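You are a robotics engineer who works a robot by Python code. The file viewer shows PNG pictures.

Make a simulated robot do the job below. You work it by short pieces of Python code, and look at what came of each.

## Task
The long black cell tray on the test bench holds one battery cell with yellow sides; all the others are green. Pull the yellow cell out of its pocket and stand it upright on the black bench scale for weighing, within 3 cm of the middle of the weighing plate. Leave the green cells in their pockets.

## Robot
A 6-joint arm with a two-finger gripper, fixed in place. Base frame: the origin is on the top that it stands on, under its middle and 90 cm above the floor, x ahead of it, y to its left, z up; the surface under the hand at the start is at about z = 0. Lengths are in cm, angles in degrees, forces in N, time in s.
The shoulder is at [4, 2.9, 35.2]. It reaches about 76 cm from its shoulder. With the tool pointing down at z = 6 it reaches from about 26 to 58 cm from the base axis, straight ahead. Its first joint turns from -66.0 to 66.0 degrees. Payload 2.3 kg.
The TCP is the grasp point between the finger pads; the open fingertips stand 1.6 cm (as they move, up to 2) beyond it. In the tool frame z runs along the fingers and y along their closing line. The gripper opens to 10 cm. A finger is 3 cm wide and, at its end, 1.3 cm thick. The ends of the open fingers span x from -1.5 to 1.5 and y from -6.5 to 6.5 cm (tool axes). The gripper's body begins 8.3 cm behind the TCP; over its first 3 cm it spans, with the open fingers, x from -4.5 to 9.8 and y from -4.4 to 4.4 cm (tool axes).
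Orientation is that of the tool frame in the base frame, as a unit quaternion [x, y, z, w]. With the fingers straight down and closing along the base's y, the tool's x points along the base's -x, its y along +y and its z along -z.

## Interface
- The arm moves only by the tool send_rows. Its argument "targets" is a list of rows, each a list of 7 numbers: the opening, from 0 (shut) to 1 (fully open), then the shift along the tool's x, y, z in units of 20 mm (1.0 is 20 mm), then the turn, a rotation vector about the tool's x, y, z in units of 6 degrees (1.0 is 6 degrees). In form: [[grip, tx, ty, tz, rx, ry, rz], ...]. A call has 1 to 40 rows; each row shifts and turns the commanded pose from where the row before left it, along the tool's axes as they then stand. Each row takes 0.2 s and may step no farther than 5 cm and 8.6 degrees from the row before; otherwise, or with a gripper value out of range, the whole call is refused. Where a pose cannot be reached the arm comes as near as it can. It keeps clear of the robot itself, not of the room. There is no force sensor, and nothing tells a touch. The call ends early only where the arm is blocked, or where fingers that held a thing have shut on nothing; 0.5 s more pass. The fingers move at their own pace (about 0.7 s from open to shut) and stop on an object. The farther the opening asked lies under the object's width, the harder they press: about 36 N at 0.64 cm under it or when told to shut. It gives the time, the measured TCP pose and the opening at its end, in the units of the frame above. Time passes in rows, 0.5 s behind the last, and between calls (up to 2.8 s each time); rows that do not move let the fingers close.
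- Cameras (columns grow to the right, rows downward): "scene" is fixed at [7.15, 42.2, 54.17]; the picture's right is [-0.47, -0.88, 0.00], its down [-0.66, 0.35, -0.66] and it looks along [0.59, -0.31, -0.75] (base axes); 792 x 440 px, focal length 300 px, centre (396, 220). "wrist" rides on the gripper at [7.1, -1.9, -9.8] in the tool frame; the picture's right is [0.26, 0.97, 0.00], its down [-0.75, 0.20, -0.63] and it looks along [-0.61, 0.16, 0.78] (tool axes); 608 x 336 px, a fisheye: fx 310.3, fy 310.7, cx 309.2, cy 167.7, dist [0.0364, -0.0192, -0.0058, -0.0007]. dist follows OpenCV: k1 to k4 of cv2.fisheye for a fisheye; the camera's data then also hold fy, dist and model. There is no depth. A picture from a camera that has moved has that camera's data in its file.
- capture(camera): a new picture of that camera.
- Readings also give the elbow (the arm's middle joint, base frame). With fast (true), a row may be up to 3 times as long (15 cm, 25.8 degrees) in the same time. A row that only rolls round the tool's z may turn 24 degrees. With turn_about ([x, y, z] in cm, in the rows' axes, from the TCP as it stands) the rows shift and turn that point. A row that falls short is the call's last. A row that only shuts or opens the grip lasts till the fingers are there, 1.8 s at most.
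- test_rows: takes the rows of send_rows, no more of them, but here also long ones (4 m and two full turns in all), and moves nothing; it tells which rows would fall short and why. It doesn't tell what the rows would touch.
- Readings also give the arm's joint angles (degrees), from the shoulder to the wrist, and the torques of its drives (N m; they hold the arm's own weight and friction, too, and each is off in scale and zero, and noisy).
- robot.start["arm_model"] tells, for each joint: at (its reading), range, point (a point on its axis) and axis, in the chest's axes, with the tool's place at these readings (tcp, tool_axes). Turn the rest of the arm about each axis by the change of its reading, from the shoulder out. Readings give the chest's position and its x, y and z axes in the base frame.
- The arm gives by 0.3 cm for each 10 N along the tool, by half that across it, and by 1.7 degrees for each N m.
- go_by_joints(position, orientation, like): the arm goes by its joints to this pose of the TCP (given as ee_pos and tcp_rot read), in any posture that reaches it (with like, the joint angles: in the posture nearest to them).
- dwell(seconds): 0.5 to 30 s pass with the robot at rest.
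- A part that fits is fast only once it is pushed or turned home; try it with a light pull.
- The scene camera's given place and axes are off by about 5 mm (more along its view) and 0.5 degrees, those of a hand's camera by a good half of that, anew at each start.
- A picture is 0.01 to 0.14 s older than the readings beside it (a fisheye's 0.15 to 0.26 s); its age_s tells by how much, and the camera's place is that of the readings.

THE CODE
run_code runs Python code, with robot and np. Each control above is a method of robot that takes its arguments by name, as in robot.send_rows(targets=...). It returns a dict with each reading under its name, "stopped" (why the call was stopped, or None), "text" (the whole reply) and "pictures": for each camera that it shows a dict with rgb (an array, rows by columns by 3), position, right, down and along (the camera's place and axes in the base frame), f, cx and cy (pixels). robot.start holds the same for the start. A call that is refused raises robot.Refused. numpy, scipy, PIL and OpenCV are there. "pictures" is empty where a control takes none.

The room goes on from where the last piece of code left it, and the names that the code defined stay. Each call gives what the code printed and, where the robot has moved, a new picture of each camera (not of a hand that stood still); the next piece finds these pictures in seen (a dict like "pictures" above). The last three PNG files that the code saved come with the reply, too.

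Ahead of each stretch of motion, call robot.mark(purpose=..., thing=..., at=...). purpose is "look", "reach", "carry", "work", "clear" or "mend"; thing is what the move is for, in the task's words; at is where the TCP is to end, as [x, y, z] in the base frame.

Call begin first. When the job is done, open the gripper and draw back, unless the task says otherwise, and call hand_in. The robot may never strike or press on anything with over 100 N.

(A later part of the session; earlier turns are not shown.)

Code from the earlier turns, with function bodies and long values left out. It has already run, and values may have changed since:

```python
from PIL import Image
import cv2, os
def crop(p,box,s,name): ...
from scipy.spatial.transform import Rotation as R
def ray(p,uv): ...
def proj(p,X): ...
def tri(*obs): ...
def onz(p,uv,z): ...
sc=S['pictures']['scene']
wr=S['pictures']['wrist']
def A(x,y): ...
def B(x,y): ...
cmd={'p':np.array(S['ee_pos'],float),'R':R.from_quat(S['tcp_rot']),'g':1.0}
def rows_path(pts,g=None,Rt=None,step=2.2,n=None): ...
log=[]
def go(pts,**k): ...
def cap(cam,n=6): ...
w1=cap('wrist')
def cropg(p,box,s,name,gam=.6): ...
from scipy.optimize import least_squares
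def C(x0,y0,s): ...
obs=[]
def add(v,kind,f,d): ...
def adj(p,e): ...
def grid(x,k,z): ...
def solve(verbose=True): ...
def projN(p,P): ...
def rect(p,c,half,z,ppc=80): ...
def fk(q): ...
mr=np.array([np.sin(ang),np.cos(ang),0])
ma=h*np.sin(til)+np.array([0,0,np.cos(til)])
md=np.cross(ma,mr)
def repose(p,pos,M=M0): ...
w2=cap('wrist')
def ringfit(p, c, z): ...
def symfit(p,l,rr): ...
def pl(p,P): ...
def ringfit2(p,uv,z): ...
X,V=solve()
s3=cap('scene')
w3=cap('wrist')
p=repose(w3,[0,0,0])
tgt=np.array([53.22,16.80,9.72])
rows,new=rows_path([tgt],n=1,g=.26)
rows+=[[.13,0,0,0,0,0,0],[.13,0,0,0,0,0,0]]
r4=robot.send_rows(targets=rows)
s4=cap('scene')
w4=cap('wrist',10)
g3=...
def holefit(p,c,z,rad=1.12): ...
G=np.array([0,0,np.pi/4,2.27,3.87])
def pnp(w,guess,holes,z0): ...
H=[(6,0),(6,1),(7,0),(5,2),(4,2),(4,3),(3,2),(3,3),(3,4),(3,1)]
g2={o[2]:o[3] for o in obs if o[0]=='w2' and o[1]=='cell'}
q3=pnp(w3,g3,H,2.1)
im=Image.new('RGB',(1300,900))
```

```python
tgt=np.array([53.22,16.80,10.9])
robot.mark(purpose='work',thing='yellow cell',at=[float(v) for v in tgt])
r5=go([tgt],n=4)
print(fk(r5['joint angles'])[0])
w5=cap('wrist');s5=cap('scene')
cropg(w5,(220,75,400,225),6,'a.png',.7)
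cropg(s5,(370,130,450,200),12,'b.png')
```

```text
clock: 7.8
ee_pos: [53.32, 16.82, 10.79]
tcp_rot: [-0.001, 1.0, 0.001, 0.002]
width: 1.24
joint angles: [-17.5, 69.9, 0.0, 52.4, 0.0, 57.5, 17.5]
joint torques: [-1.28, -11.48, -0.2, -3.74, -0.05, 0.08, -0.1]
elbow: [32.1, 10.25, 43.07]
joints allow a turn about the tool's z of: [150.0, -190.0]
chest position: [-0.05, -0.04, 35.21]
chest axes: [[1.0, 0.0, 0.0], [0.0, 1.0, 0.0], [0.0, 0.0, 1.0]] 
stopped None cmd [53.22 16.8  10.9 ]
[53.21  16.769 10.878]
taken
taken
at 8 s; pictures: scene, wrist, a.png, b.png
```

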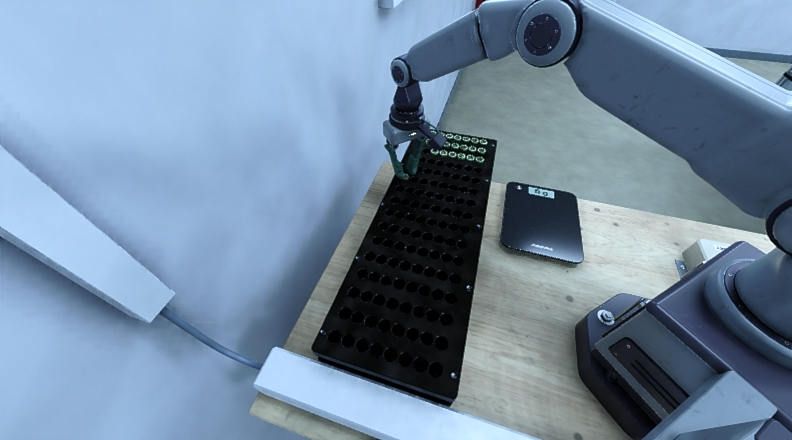

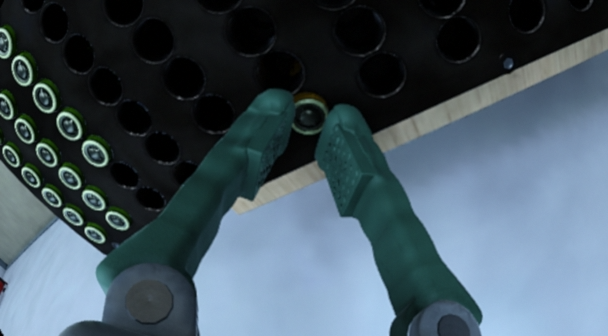

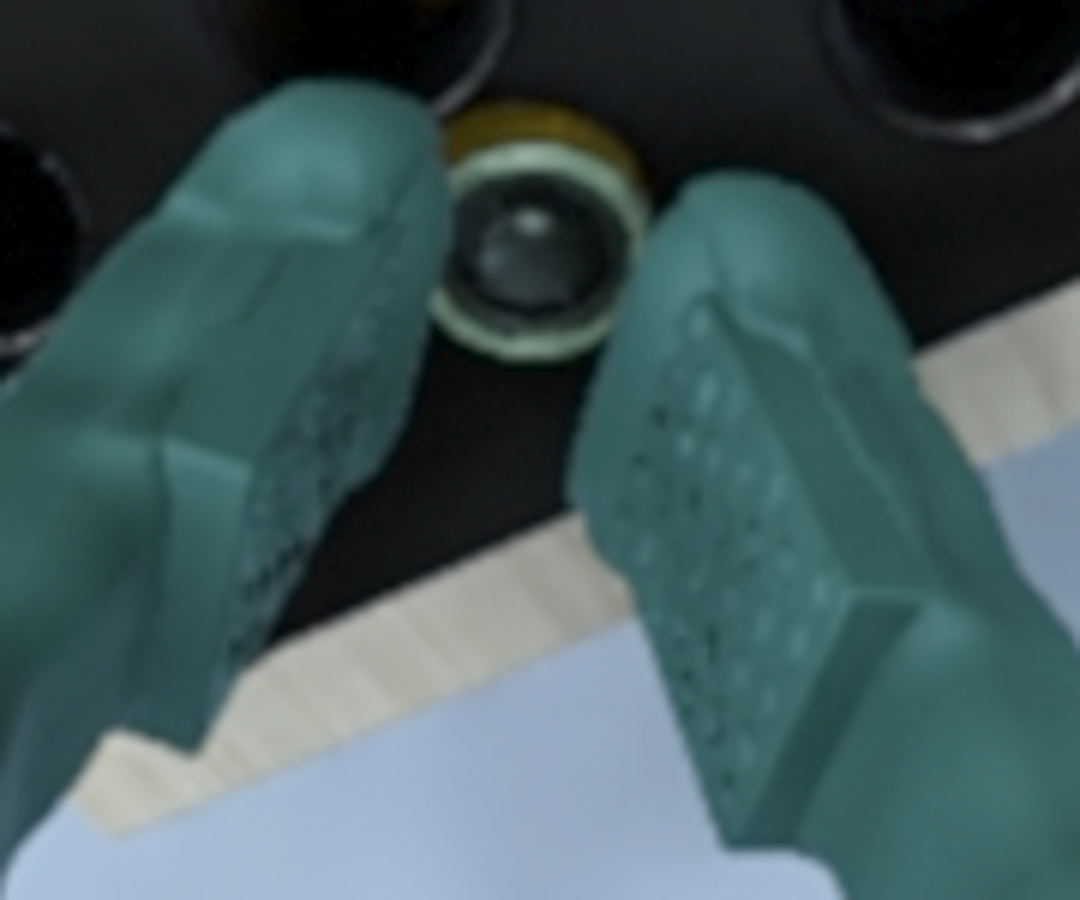

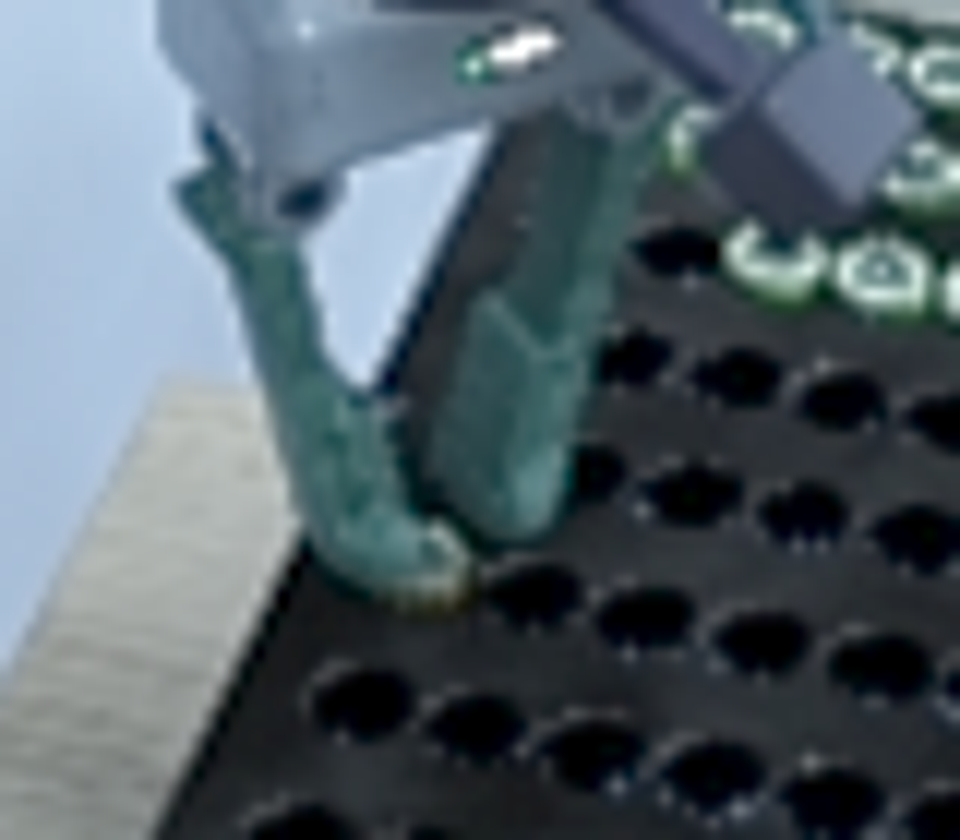

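```python
w5=cap('wrist',12)
q5=pnp(w5,{**{k:np.array(v)+[0,0] for k,v in g2.items()},(5,0):(309,116)},H,3.1)
def show(p,c,half,z,name,ppc=140,circ=()):
    im=rect(p,c,half,z,ppc);im=(255*np.clip(im/160.,0,1)**.55).astype(np.uint8).copy()
    for (x,y,rad) in circ:
        cv2.circle(im,(int((y-c[1]+half)*ppc),int((x-c[0]+half)*ppc)),int(rad*ppc),(255,0,0),1)
    Image.fromarray(im).save(name)
circ=[(*grid(G,(i,j),0)[:2],1.135) for i in range(0,9) for j in range(8)]
show(q3,(-1.5,0),3.5,0,'a.png',circ=circ)
show(q3,(4,-10.5),4,0,'b.png',ppc=120,circ=circ)
# fingertip silhouettes seen along their own view ray
def virt(p,ctr,half=1.8,n=360):
    o=p['position'];d=np.array(ctr,float)-o;d/=np.linalg.norm(d)
    e1=np.array([0,1.,0]);e1-=d*(e1@d);e1/=np.linalg.norm(e1);e2=np.cross(d,e1)
    g=(np.arange(n)+.5)/n*2*half-half;U,W=np.meshgrid(g,g)
    P=np.array(ctr)+U[...,None]*e1+W[...,None]*e2
    uv=projN(p,P).astype(np.float32);im=cv2.remap(p['rgb'],uv[...,0],uv[...,1],cv2.INTER_CUBIC)
    im=(255*np.clip(im/160.,0,1)**.6).astype(np.uint8).copy();cv2.circle(im,(n//2,n//2),int(.75*n/2/half),(255,0,0),1);return im
rowsim=[]
for sgn in(-1,1):
    rowsim.append(np.hstack([virt(repose(w,[0,0,0]),(-.75-.25,-.23+sgn*(wd/2+.75),z)) for w,wd,z in((wr,10,-.85),(w1,4.57,-1.25),(w3,2.95,-1.22),(w5,1.24,-1.1))]))
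Image.fromarray(np.vstack(rowsim)).save('c.png')
```

```text
taken
rms 0.7 cam [-6.885 -1.516 12.774] rot [-0.158 -0.516  0.18 ] protr 0.48
   tcp [0.249 0.286 2.994]
at 8 s; pictures: a.png, b.png, c.png
```

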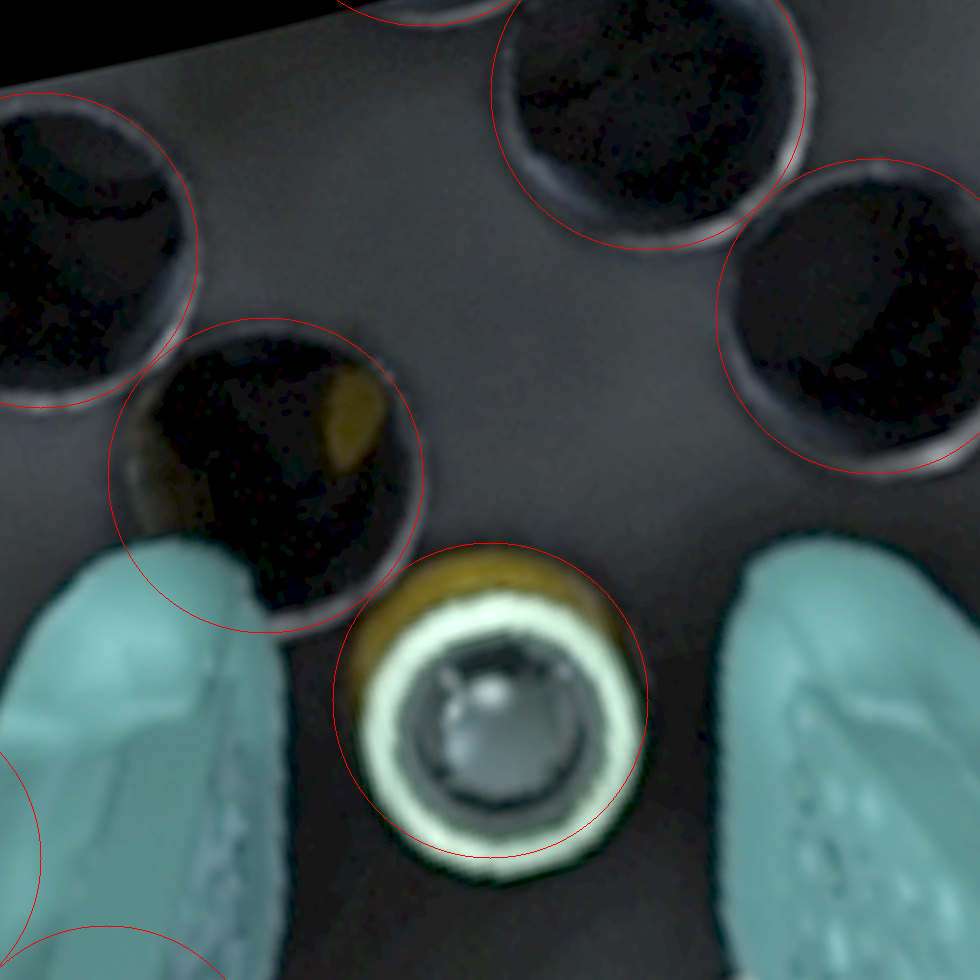

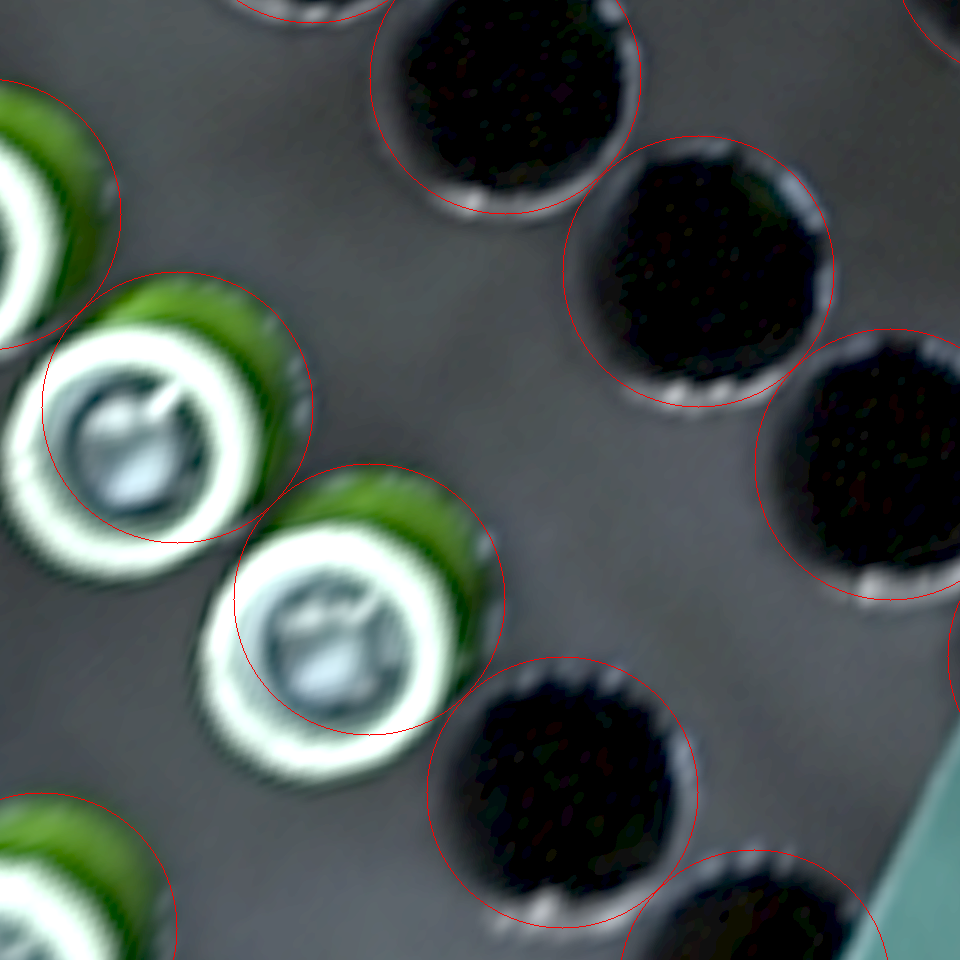

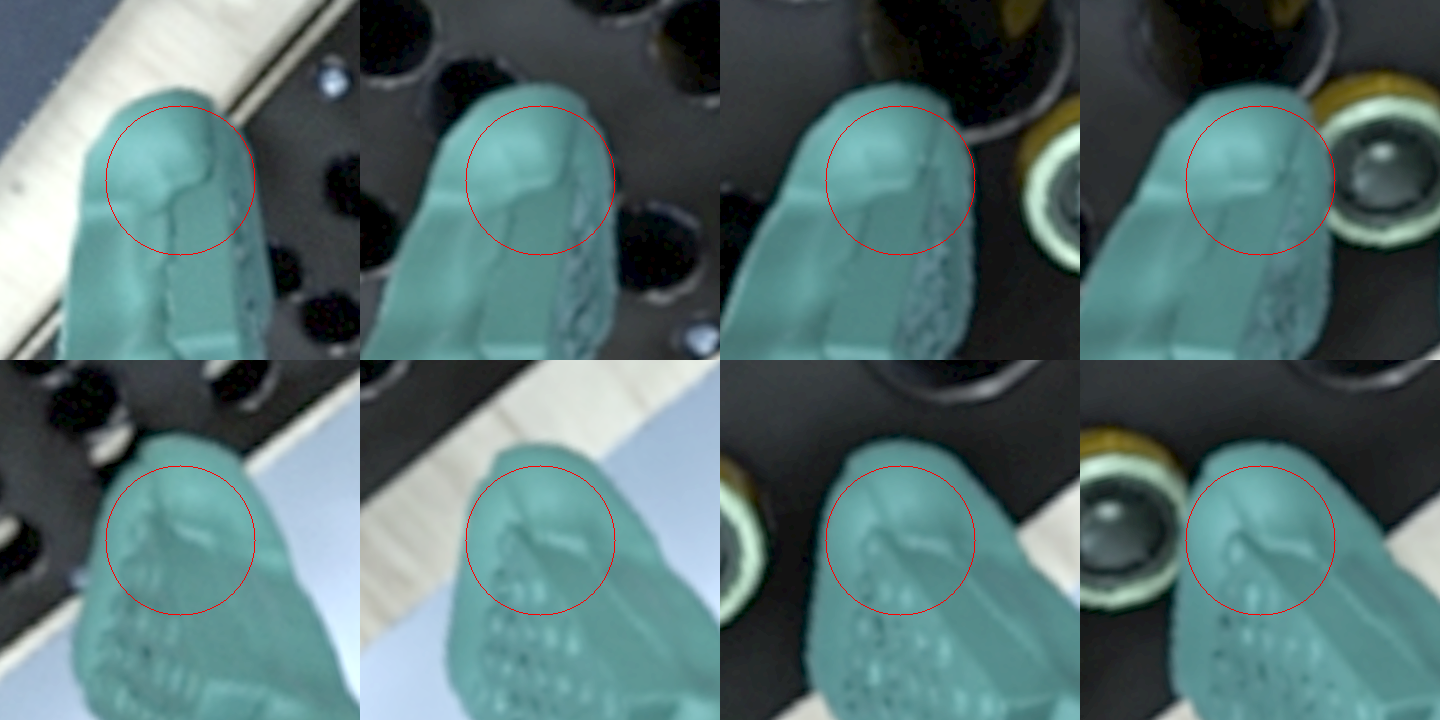

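```python
U=np.array([-1,-1,0])/2**.5;Vv=np.array([-1,1,0])/2**.5;Z=np.array([0,0,1.])
R0=R.from_quat([0,1,0,0])
def ori(alpha,beta=30,yaw=-45):
    # beta: tool +x dips; alpha>0: the tool's -y finger is the lower one
    return R.from_euler('z',yaw,degrees=True)*R.from_euler('x',alpha,degrees=True)*R.from_euler('y',-beta,degrees=True)*R0
ct=np.array([.8,0,1.17])
Rg=ori(5.5);print(Rg.as_matrix())
P=np.array([53.43,16.72,7.8])
def cnow(): return cmd['p']+cmd['R'].apply(ct)
def rows_seq(seq):
    # seq of (c, Rot, g), one per row
    rows=[];p0=cmd['p'];Ra=cmd['R']
    for c,Ri,g in seq:
        p=np.array(c)-Ri.apply(ct)
        rows.append([float(v) for v in [g,*(Ra.inv().apply(p-p0)/2),*(np.degrees((Ra.inv()*Ri).as_rotvec())/6)]]);p0,Ra=p,Ri
    return rows,dict(p=p0,R=Ra,g=g)
def sm(t): t=min(max(t,0),1);return t*t*(3-2*t)
def slerp(Ra,Rb,s): return Ra*R.from_rotvec((Ra.inv()*Rb).as_rotvec()*s)
def run(seq,purpose,thing='yellow cell'):
    rows,new=rows_seq(seq)
    t=robot.test_rows(targets=rows)['text'];assert 'every row' in t,t
    robot.mark(purpose=purpose,thing=thing,at=[round(float(v),2) for v in new['p']])
    r=robot.send_rows(targets=rows);cmd.update(new);log.append(r)
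    p,M=fk(r['joint angles'])
    print({k:r[k] for k in('clock','ee_pos','tcp_rot','width','joint angles','joint torques','stopped')})
    c=p+M@ct;print('cmd tcp',cmd['p'],'fk',p,'\nc cmd',cnow(),'c fk',c,'uvz',(c-P)@U,(c-P)@Vv,(c-P)[2],'rot err',np.degrees((R.from_matrix(M)*cmd['R'].inv()).as_rotvec()))
    return r
print('plate edge u',[(onz(q3,uv,0)@U).round(2) for uv in [(228,207),(332,161),(420,121),(600,38)]])
c0=cnow();c1_=P+.04*U+1.3*Z;Ra=cmd['R'];n=11
seq=[]
for i in range(1,n+1):
    t=i/n;s=sm(i/10);c=c0+(c1_-c0)*s;c[2]=c0[2]+(c1_[2]-c0[2])*sm((t-.6)/.4)
    seq.append((c,slerp(Ra,Rg,s),.27))
rows,new=rows_seq(seq+[(P+.5*Z,Rg,.2),(P+5*Z,Rg,.2),(P+9*Z,Rg,.2)]);print(robot.test_rows(targets=rows)['text'])
r6=run(seq,'mend')
```

```text
[[-0.578  0.704  0.412]
 [ 0.646  0.704 -0.295]
 [-0.498  0.096 -0.862]]
plate edge u [np.float64(-2.69), np.float64(-2.73), np.float64(-2.71), np.float64(-2.64)]
every row is in reach
{'clock': 10.3, 'ee_pos': [53.45, 16.37, 10.49], 'tcp_rot': [0.381, 0.887, -0.056, 0.255], 'width': 2.62, 'joint angles': [-27.0, 63.6, 0.0, 77.0, -50.6, 35.5, 114.7], 'joint torques': [-1.21, -10.47, -0.22, -3.05, -0.35, 0.07, -0.1], 'stopped': None}
cmd tcp [53.382 16.52  10.507] fk [53.473 16.51  10.569] 
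c cmd [53.402 16.692  9.1  ] c fk [53.49  16.683  9.163] uvz -0.01613053725226536 -0.06837914449951413 1.362695990056996 rot err [ 0.053  0.107 -0.065]
at 10 s; pictures: scene, wrist
```

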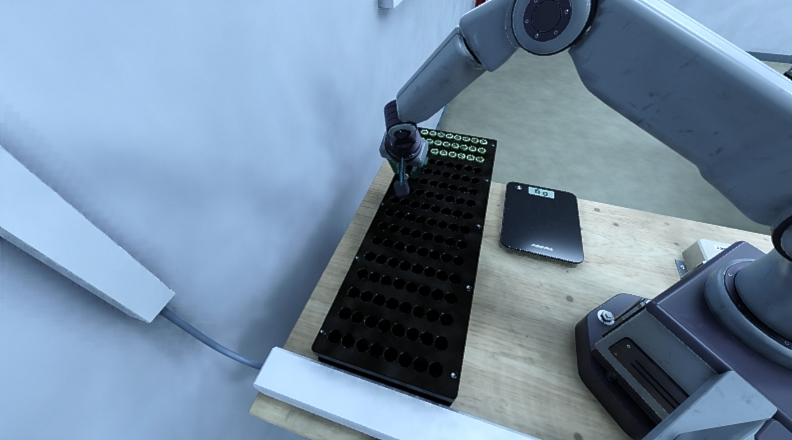

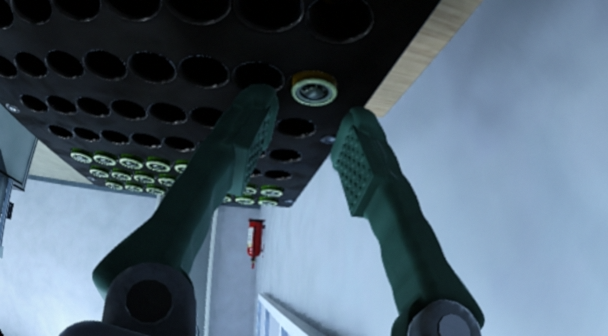

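```python
w6=cap('wrist',10)
def holefit(p,c,z,rad=1.09):
    half=1.7;ppc=40
    g=rect(p,c,half,z,ppc).astype(float).mean(-1);g=np.clip(g,0,45)
    n=g.shape[0];gg=(np.arange(n)+.5)/ppc-half;U_,W=np.meshgrid(gg,gg);best=None
    for dx in np.arange(-.3,.31,.02):
        for dy in np.arange(-.3,.31,.02):
            rr=np.hypot(W-dx,U_-dy);s=(g*(np.exp(-((rr-rad)/.1)**2)-1.2*np.exp(-((rr-rad+.2)/.1)**2))).sum()
            if best is None or s>best[0]:best=(s,dx,dy)
    return proj(p,[c[0]+best[1],c[1]+best[2],z]),np.round(best[1:],2)
def pnp2(w,cells,holes,p0=None):
    p=p0 or repose(w,cmd['p']-P,cmd['R'].as_matrix());p=dict(p);p['rgb']=w['rgb']
    O=[(k,1,np.array(uv,float)) for k,uv in cells.items()]+[(k,0,np.array(uv,float)) for k,uv in holes.items()]
    def res(x):
        q=adj(p,x[:6]);return np.r_[np.concatenate([proj(q,grid(G,k,x[6]*c))-uv for k,c,uv in O]),(x[6]-.46)*1]
    o=least_squares(res,np.r_[np.zeros(6),.46],loss='soft_l1')
    for it in range(2):
        q=adj(p,o.x[:6])
        O=[(k,c,(ringfit(q,grid(G,k,0),o.x[6]) if c else holefit(q,grid(G,k,0),0))[0]) for k,c,uv in O]
        o=least_squares(res,o.x,loss='soft_l1',f_scale=.3)
    q=adj(p,o.x[:6])
    print('rms',np.sqrt(np.mean(o.fun**2)).round(2),'cam',q['position'],'delta',o.x[:6],'protr',o.x[6].round(3))
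    return q
cells6={(5,0):(314,91),(2,7):(80,157),(2,6):(104,160),(2,5):(129,163),(2,4):(157,166),(1,0):(271,193),(1,7):(98,173),(1,6):(120,176),(0,0):(267,203)}
holes6={(6,0):(340,20),(5,2):(204,72),(5,3):(152,68),(5,4):(105,66),(5,5):(65,65),(4,0):(295,127),(3,0):(285,156),(2,0):(277,175),(4,3):(166,114),(4,4):(128,110),(4,5):(93,107),(4,6):(62,105),(3,4):(144,141),(3,5):(114,138)}
q6=pnp2(w6,cells6,holes6)
def uvz(p): return np.array([p@U,p@Vv,p[2]])
def sideview(q,name,spheres=(),zc=.8,half=4,ppc=130,extra=()):
    # picture resampled upright, seen from the camera, on a plane across the view through the cell
    o=q['position'];ctr=np.array([0,0,zc]);d=ctr-o;d/=np.linalg.norm(d)
    e1=np.cross(d,Z);e1/=np.linalg.norm(e1);e2=np.cross(d,e1)
    n=int(2*half*ppc);g=(np.arange(n)+.5)/ppc-half;A_,B_=np.meshgrid(g,g)
    uv=projN(q,ctr+A_[...,None]*e1+B_[...,None]*e2).astype(np.float32)
    im=cv2.remap(q['rgb'],uv[...,0],uv[...,1],cv2.INTER_CUBIC);im=(255*np.clip(im/160.,0,1)**.5).astype(np.uint8).copy()
    D=np.linalg.norm(ctr-o)
    def pp(X_):
        r_=np.array(X_)-o;s=D/(r_@d);return np.array([(r_@e1*s+half)*ppc,(r_@e2*s+half)*ppc]),s
    for c,rad in spheres:
        u,s=pp(c);cv2.circle(im,tuple(u.astype(int).tolist()),int(rad*s*ppc),(255,0,0),1)
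    for (c,rad) in [(grid(G,(5,1),0),1.12),(grid(G,(5,0),0),1.0),*extra]:
        pts=np.array([pp(c+rad*np.array([np.cos(a),np.sin(a),0]))[0] for a in np.linspace(0,2*np.pi,60)]).astype(np.int32);cv2.polylines(im,[pts],False,(255,0,255),1)
    Image.fromarray(im).save(name)
def tips(q,w,xs=1.2,y0=-.23):
    Mc=np.array([q['right'],q['down'],q['along']]).T@np.array([mr,md,ma]);t=q['position']-Mc@np.array([7.08,-1.9,-9.8])
    zc=1.25-(3-(w/2+.75))**2/19
    return [t+Mc@np.array([xs,y0+s*(w/2+.75),zc]) for s in(-1,1)]
T=tips(q6,2.62);print([uvz(t) for t in T],uvz((T[0]+T[1])/2))
sideview(q6,'a.png',[(t,.75) for t in T],extra=[(np.array([0,0,.46]),.97)])
```

```text
taken
rms 0.43 cam [-8.954  5.856  7.733] delta [ 0.23   0.456  0.382  0.107 -0.23   0.428] protr 0.415
[array([ 1.982, -0.105,  1.108]), array([-2.117, -0.132,  1.523])] [-0.068 -0.118  1.315]
at 10 s; pictures: a.png
```

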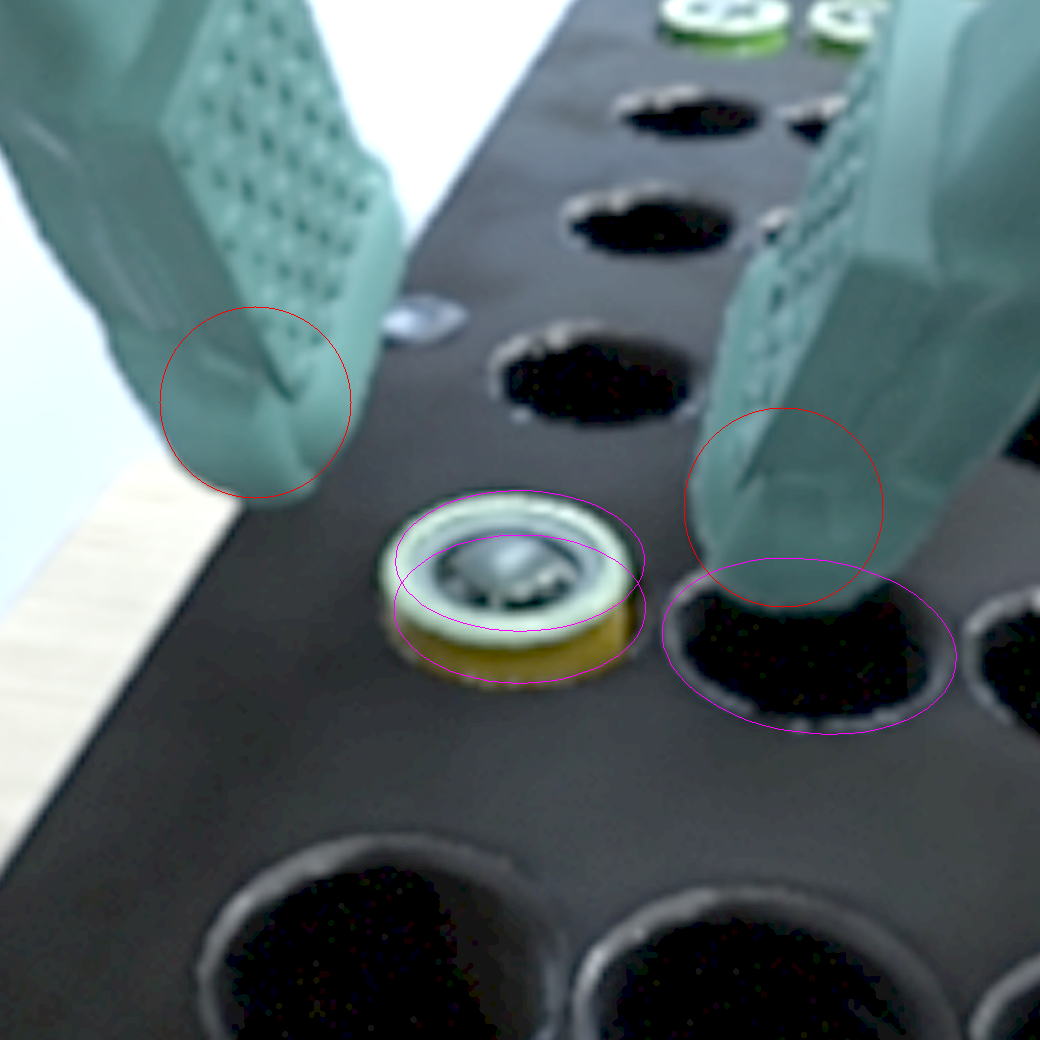

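```python
c0=cnow();d=.06*U+.12*Vv-1.03*Z
r7=run([(c0+d*s,Rg,.27) for s in(.35,.8,1)],'mend')
```

```text
{'clock': 11.1, 'ee_pos': [53.35, 16.53, 9.91], 'tcp_rot': [0.382, 0.886, -0.057, 0.256], 'width': 2.62, 'joint angles': [-27.2, 64.5, 0.0, 77.0, -51.7, 35.1, 116.2], 'joint torques': [-1.85, -5.72, -0.18, -2.25, -0.05, -0.63, -0.04], 'stopped': None}
cmd tcp [53.255 16.562  9.477] fk [53.318 16.586  9.88 ] 
c cmd [53.274 16.734  8.07 ] c fk [53.337 16.758  8.473] uvz 0.03881839673046105 0.09227416887666737 0.6727410807353111 rot err [-0.026  0.037 -0.107]
at 11 s; pictures: scene, wrist
```

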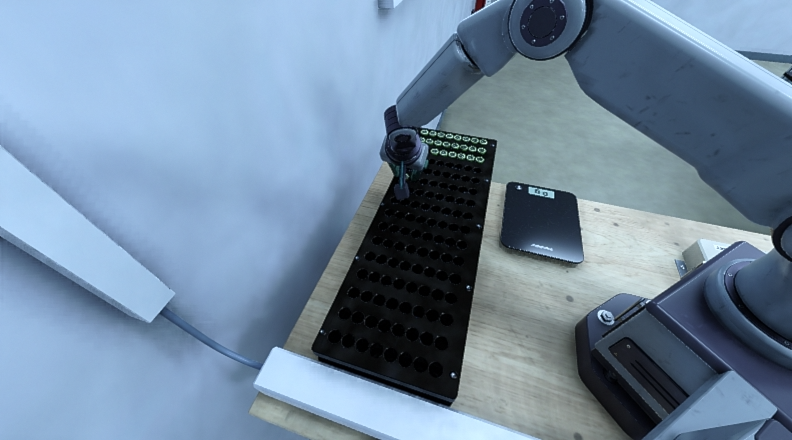

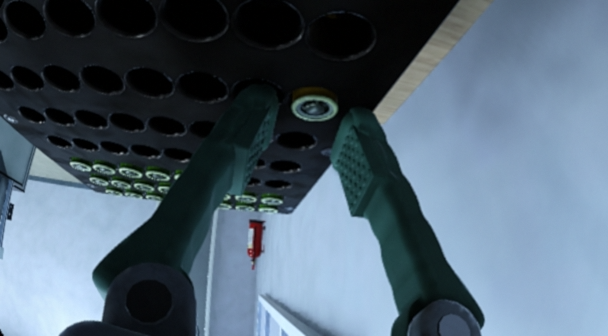

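```python
qlast=q6;clast=(r6,)
def posefrom(r): 
    p,M=fk(r['joint angles']);return p,M
def look(r,name='a.png',n=8):
    w=cap('wrist',n);p,M=posefrom(r)
    p0=adj(repose(w,p-P,M),np.array([.23,.42,.33,.1,-.25,.35]))
    ok=lambda uv:8<uv[0]<600 and 14<uv[1]<325
    cs={k:proj(p0,grid(G,k,.42)) for k in cells6 if k!=(5,0)};hs={k:proj(p0,grid(G,k,0)) for k in holes6}
    q=pnp2(w,{k:v for k,v in cs.items() if ok(v)},{k:v for k,v in hs.items() if ok(v)},p0)
    T=tips(q,r['width']);print('A',uvz(T[0]),'B',uvz(T[1]),'mid',uvz((T[0]+T[1])/2))
    sideview(q,name,[(t,.75) for t in T]);return q
q7=look(r7)
```

```text
taken
rms 0.17 cam [-9.079  5.937  7.027] delta [-0.042 -0.063  0.025 -0.035  0.024 -0.019] protr 0.443
A [2.04  0.034 0.41 ] B [-2.06   0.002  0.817] mid [-0.01   0.018  0.614]
at 11 s; pictures: a.png
```

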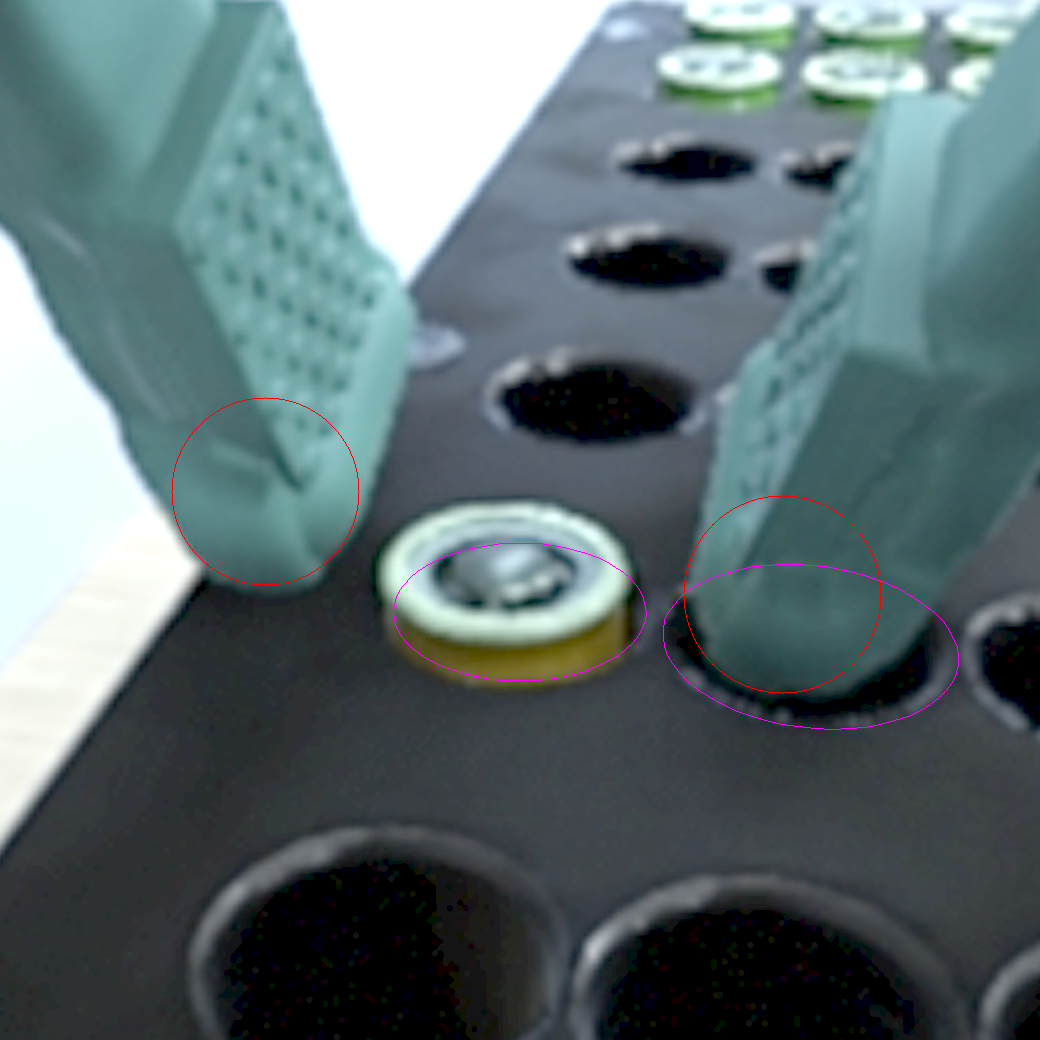

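```python
c0=cnow()
r8=run([(c0,Rg,.21),(c0+.01*U,Rg,.165)],'mend')
```

```text
{'clock': 12.5, 'ee_pos': [53.27, 16.46, 9.85], 'tcp_rot': [0.382, 0.887, -0.06, 0.254], 'width': 1.84, 'joint angles': [-27.1, 64.5, 0.0, 77.1, -51.5, 35.3, 115.9], 'joint torques': [-2.66, -7.53, -0.15, -2.99, -0.04, -0.86, -0.13], 'stopped': None}
cmd tcp [53.248 16.555  9.477] fk [53.228 16.409  9.83 ] 
c cmd [53.267 16.727  8.07 ] c fk [53.24  16.574  8.423] uvz 0.2373634417525738 0.031557241167695156 0.6228019649595629 rot err [-0.25   0.326 -0.203]
at 13 s; pictures: scene, wrist
```

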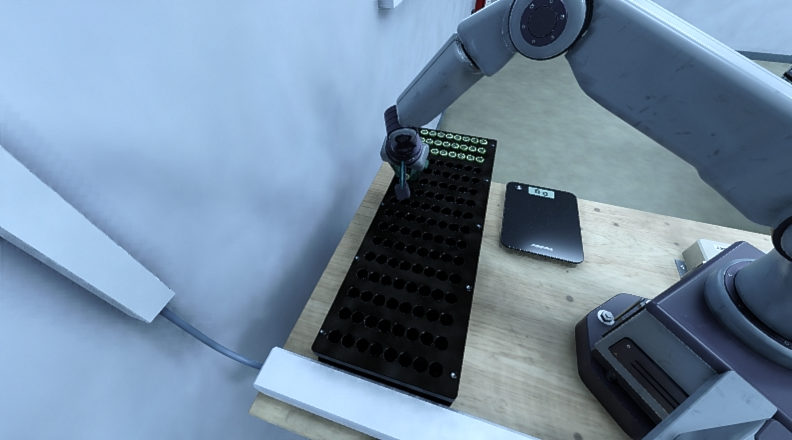

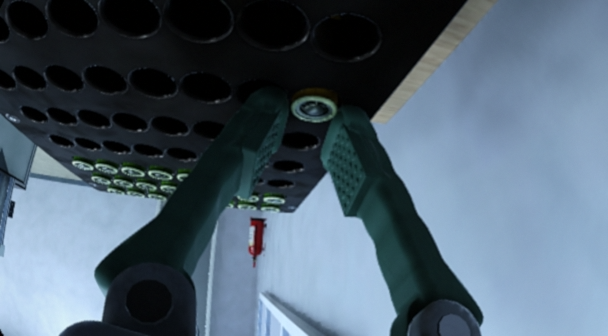

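```python
q8=look(r8)
```

```text
taken
rms 0.2 cam [-9.182  5.84   6.918] delta [-0.025 -0.161 -0.008 -0.553  0.053  0.117] protr 0.437
A [1.828 0.01  0.459] B [-1.497 -0.019  0.782] mid [ 0.166 -0.005  0.621]
at 13 s; pictures: a.png
```

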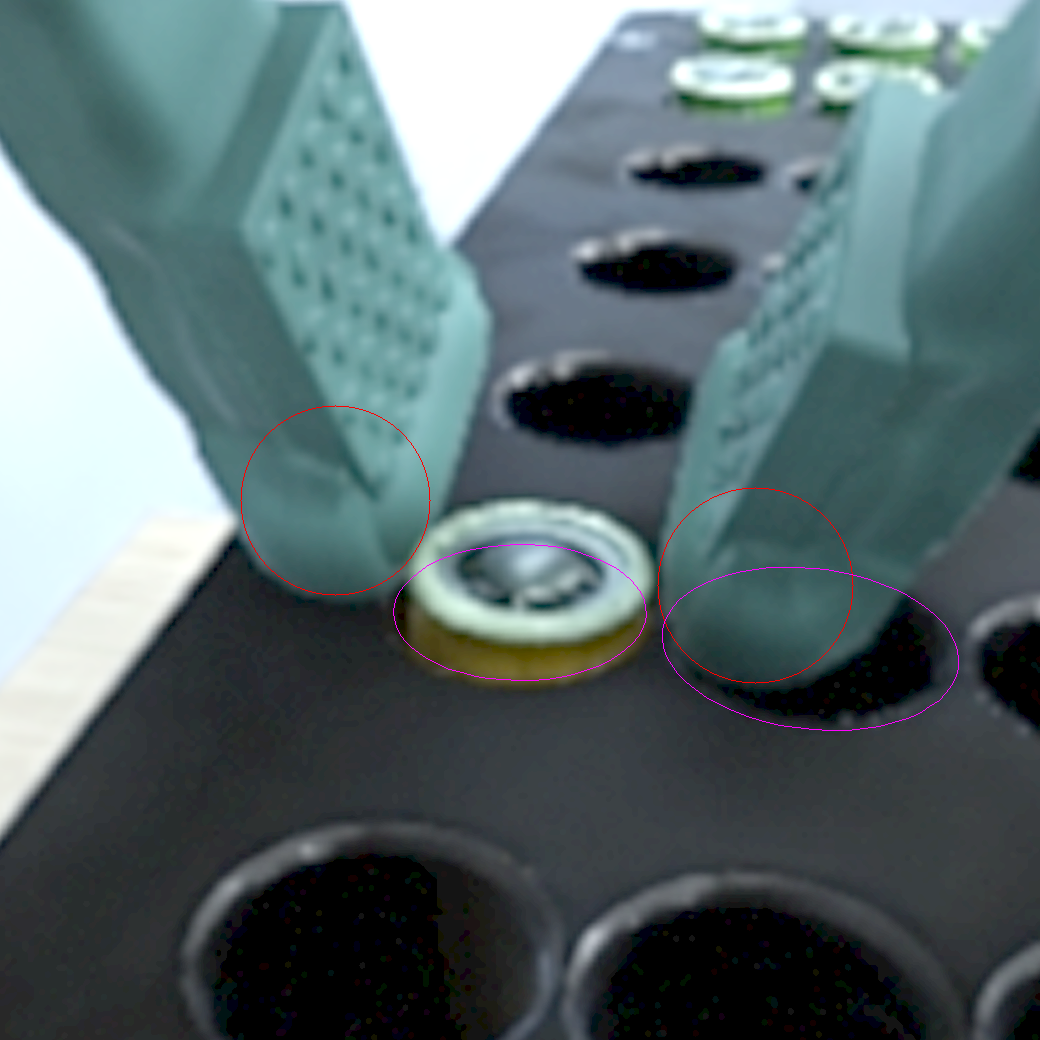

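```python
c0=cnow()
r9=run([(c0+.06*U*min(1,dz/.5)+dz*Z,Rg,.165) for dz in(.2,.45,.8,1.2,1.5,1.65)],'work')
```

```text
{'clock': 13.5, 'ee_pos': [53.31, 16.51, 10.48], 'tcp_rot': [0.382, 0.887, -0.055, 0.256], 'width': 3.08, 'joint angles': [-27.0, 63.3, 0.0, 78.0, -51.2, 34.8, 115.5], 'joint torques': [-0.86, -10.95, -0.19, -2.9, -0.4, 0.05, -0.05], 'stopped': 'stopped in row 4: the held thing left the tool; the commanded pose is now the measured one'}
cmd tcp [53.205 16.513 11.127] fk [53.242 16.486 10.473] 
c cmd [53.225 16.685  9.72 ] c fk [53.258 16.666  9.067] uvz 0.15990859867059284 0.08347991294362803 1.2672104709715724 rot err [0.303 0.123 0.053]
at 14 s; pictures: scene, wrist
```

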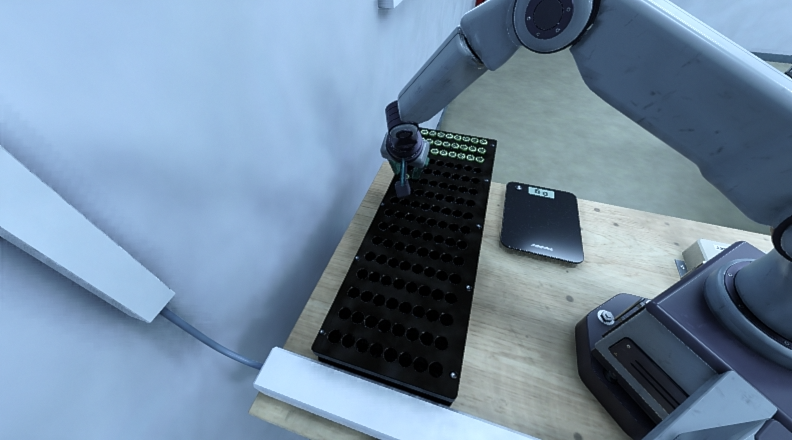

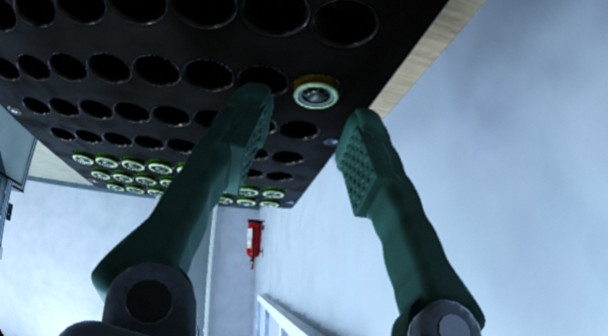

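```python
q9=look(r9,n=3)
```

```text
taken
rms 0.26 cam [-9.208  5.776  7.669] delta [-0.071 -0.075 -0.006 -0.286  0.063  0.008] protr 0.445
A [2.405 0.012 1.002] B [-2.15  -0.009  1.475] mid [0.128 0.001 1.238]
at 14 s; pictures: a.png
```

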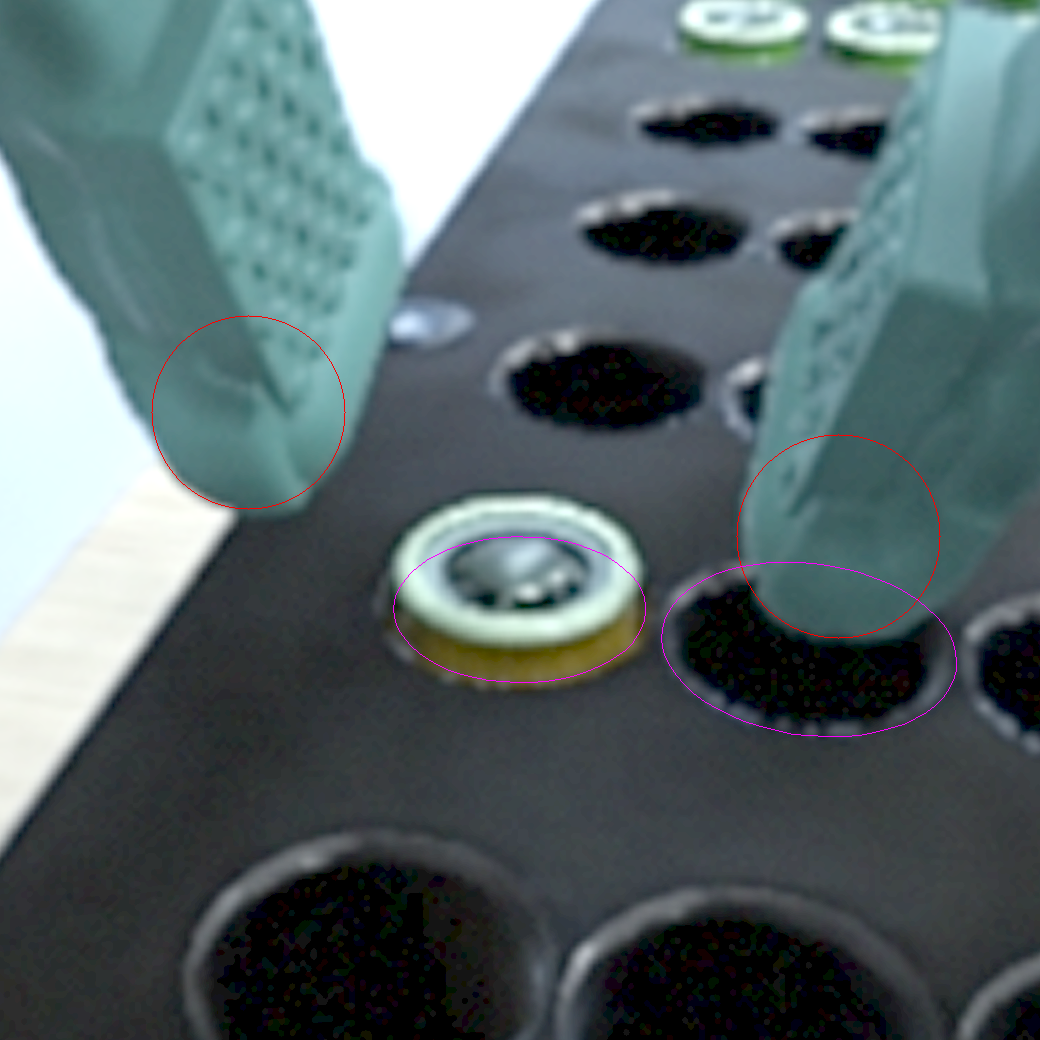

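```python
print(r9['text'])
p9,M9=posefrom(r9);cmd['p']=p9.copy();cmd['R']=R.from_matrix(M9);cmd['g']=.31
w9=cap('wrist',30)
def big(w,box,s=10,lo=0,hi=150,gam=.7):
    a=w['rgb'].astype(float)[box[1]:box[3],box[0]:box[2]]
    a=(255*np.clip((a-lo)/(hi-lo),0,1)**gam).astype(np.uint8)
    return cv2.resize(a,None,fx=s,fy=s,interpolation=cv2.INTER_LANCZOS4)
Image.fromarray(np.hstack([big(w9,(205,75,285,205),8,hi=110),big(w9,(325,98,405,228),8,hi=110)])).save('a.png')
Image.fromarray(np.hstack([big(w5,(225,80,305,210),8,hi=130),big(w5,(305,95,385,225),8,hi=130)])).save('b.png')
Image.fromarray(np.hstack([big(w1,(185,70,265,200),8,hi=130),big(w1,(342,100,422,230),8,hi=130)])).save('c.png')
```

```text
clock: 13.5
ee_pos: [53.31, 16.51, 10.48]
tcp_rot: [0.382, 0.887, -0.055, 0.256]
width: 3.08
joint angles: [-27.0, 63.3, 0.0, 78.0, -51.2, 34.8, 115.5]
joint torques: [-0.86, -10.95, -0.19, -2.9, -0.4, 0.05, -0.05]
elbow: [29.1, 14.6, 46.13]
joints allow a turn about the tool's z of: [50.0, -280.0]
chest position: [-0.05, -0.04, 35.21]
chest axes: [[1.0, 0.0, 0.0], [0.0, 1.0, 0.0], [0.0, 0.0, 1.0]]
stopped in row 4: the held thing left the tool; the commanded pose is now the measured one
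taken
at 14 s; pictures: a.png, b.png, c.png
```

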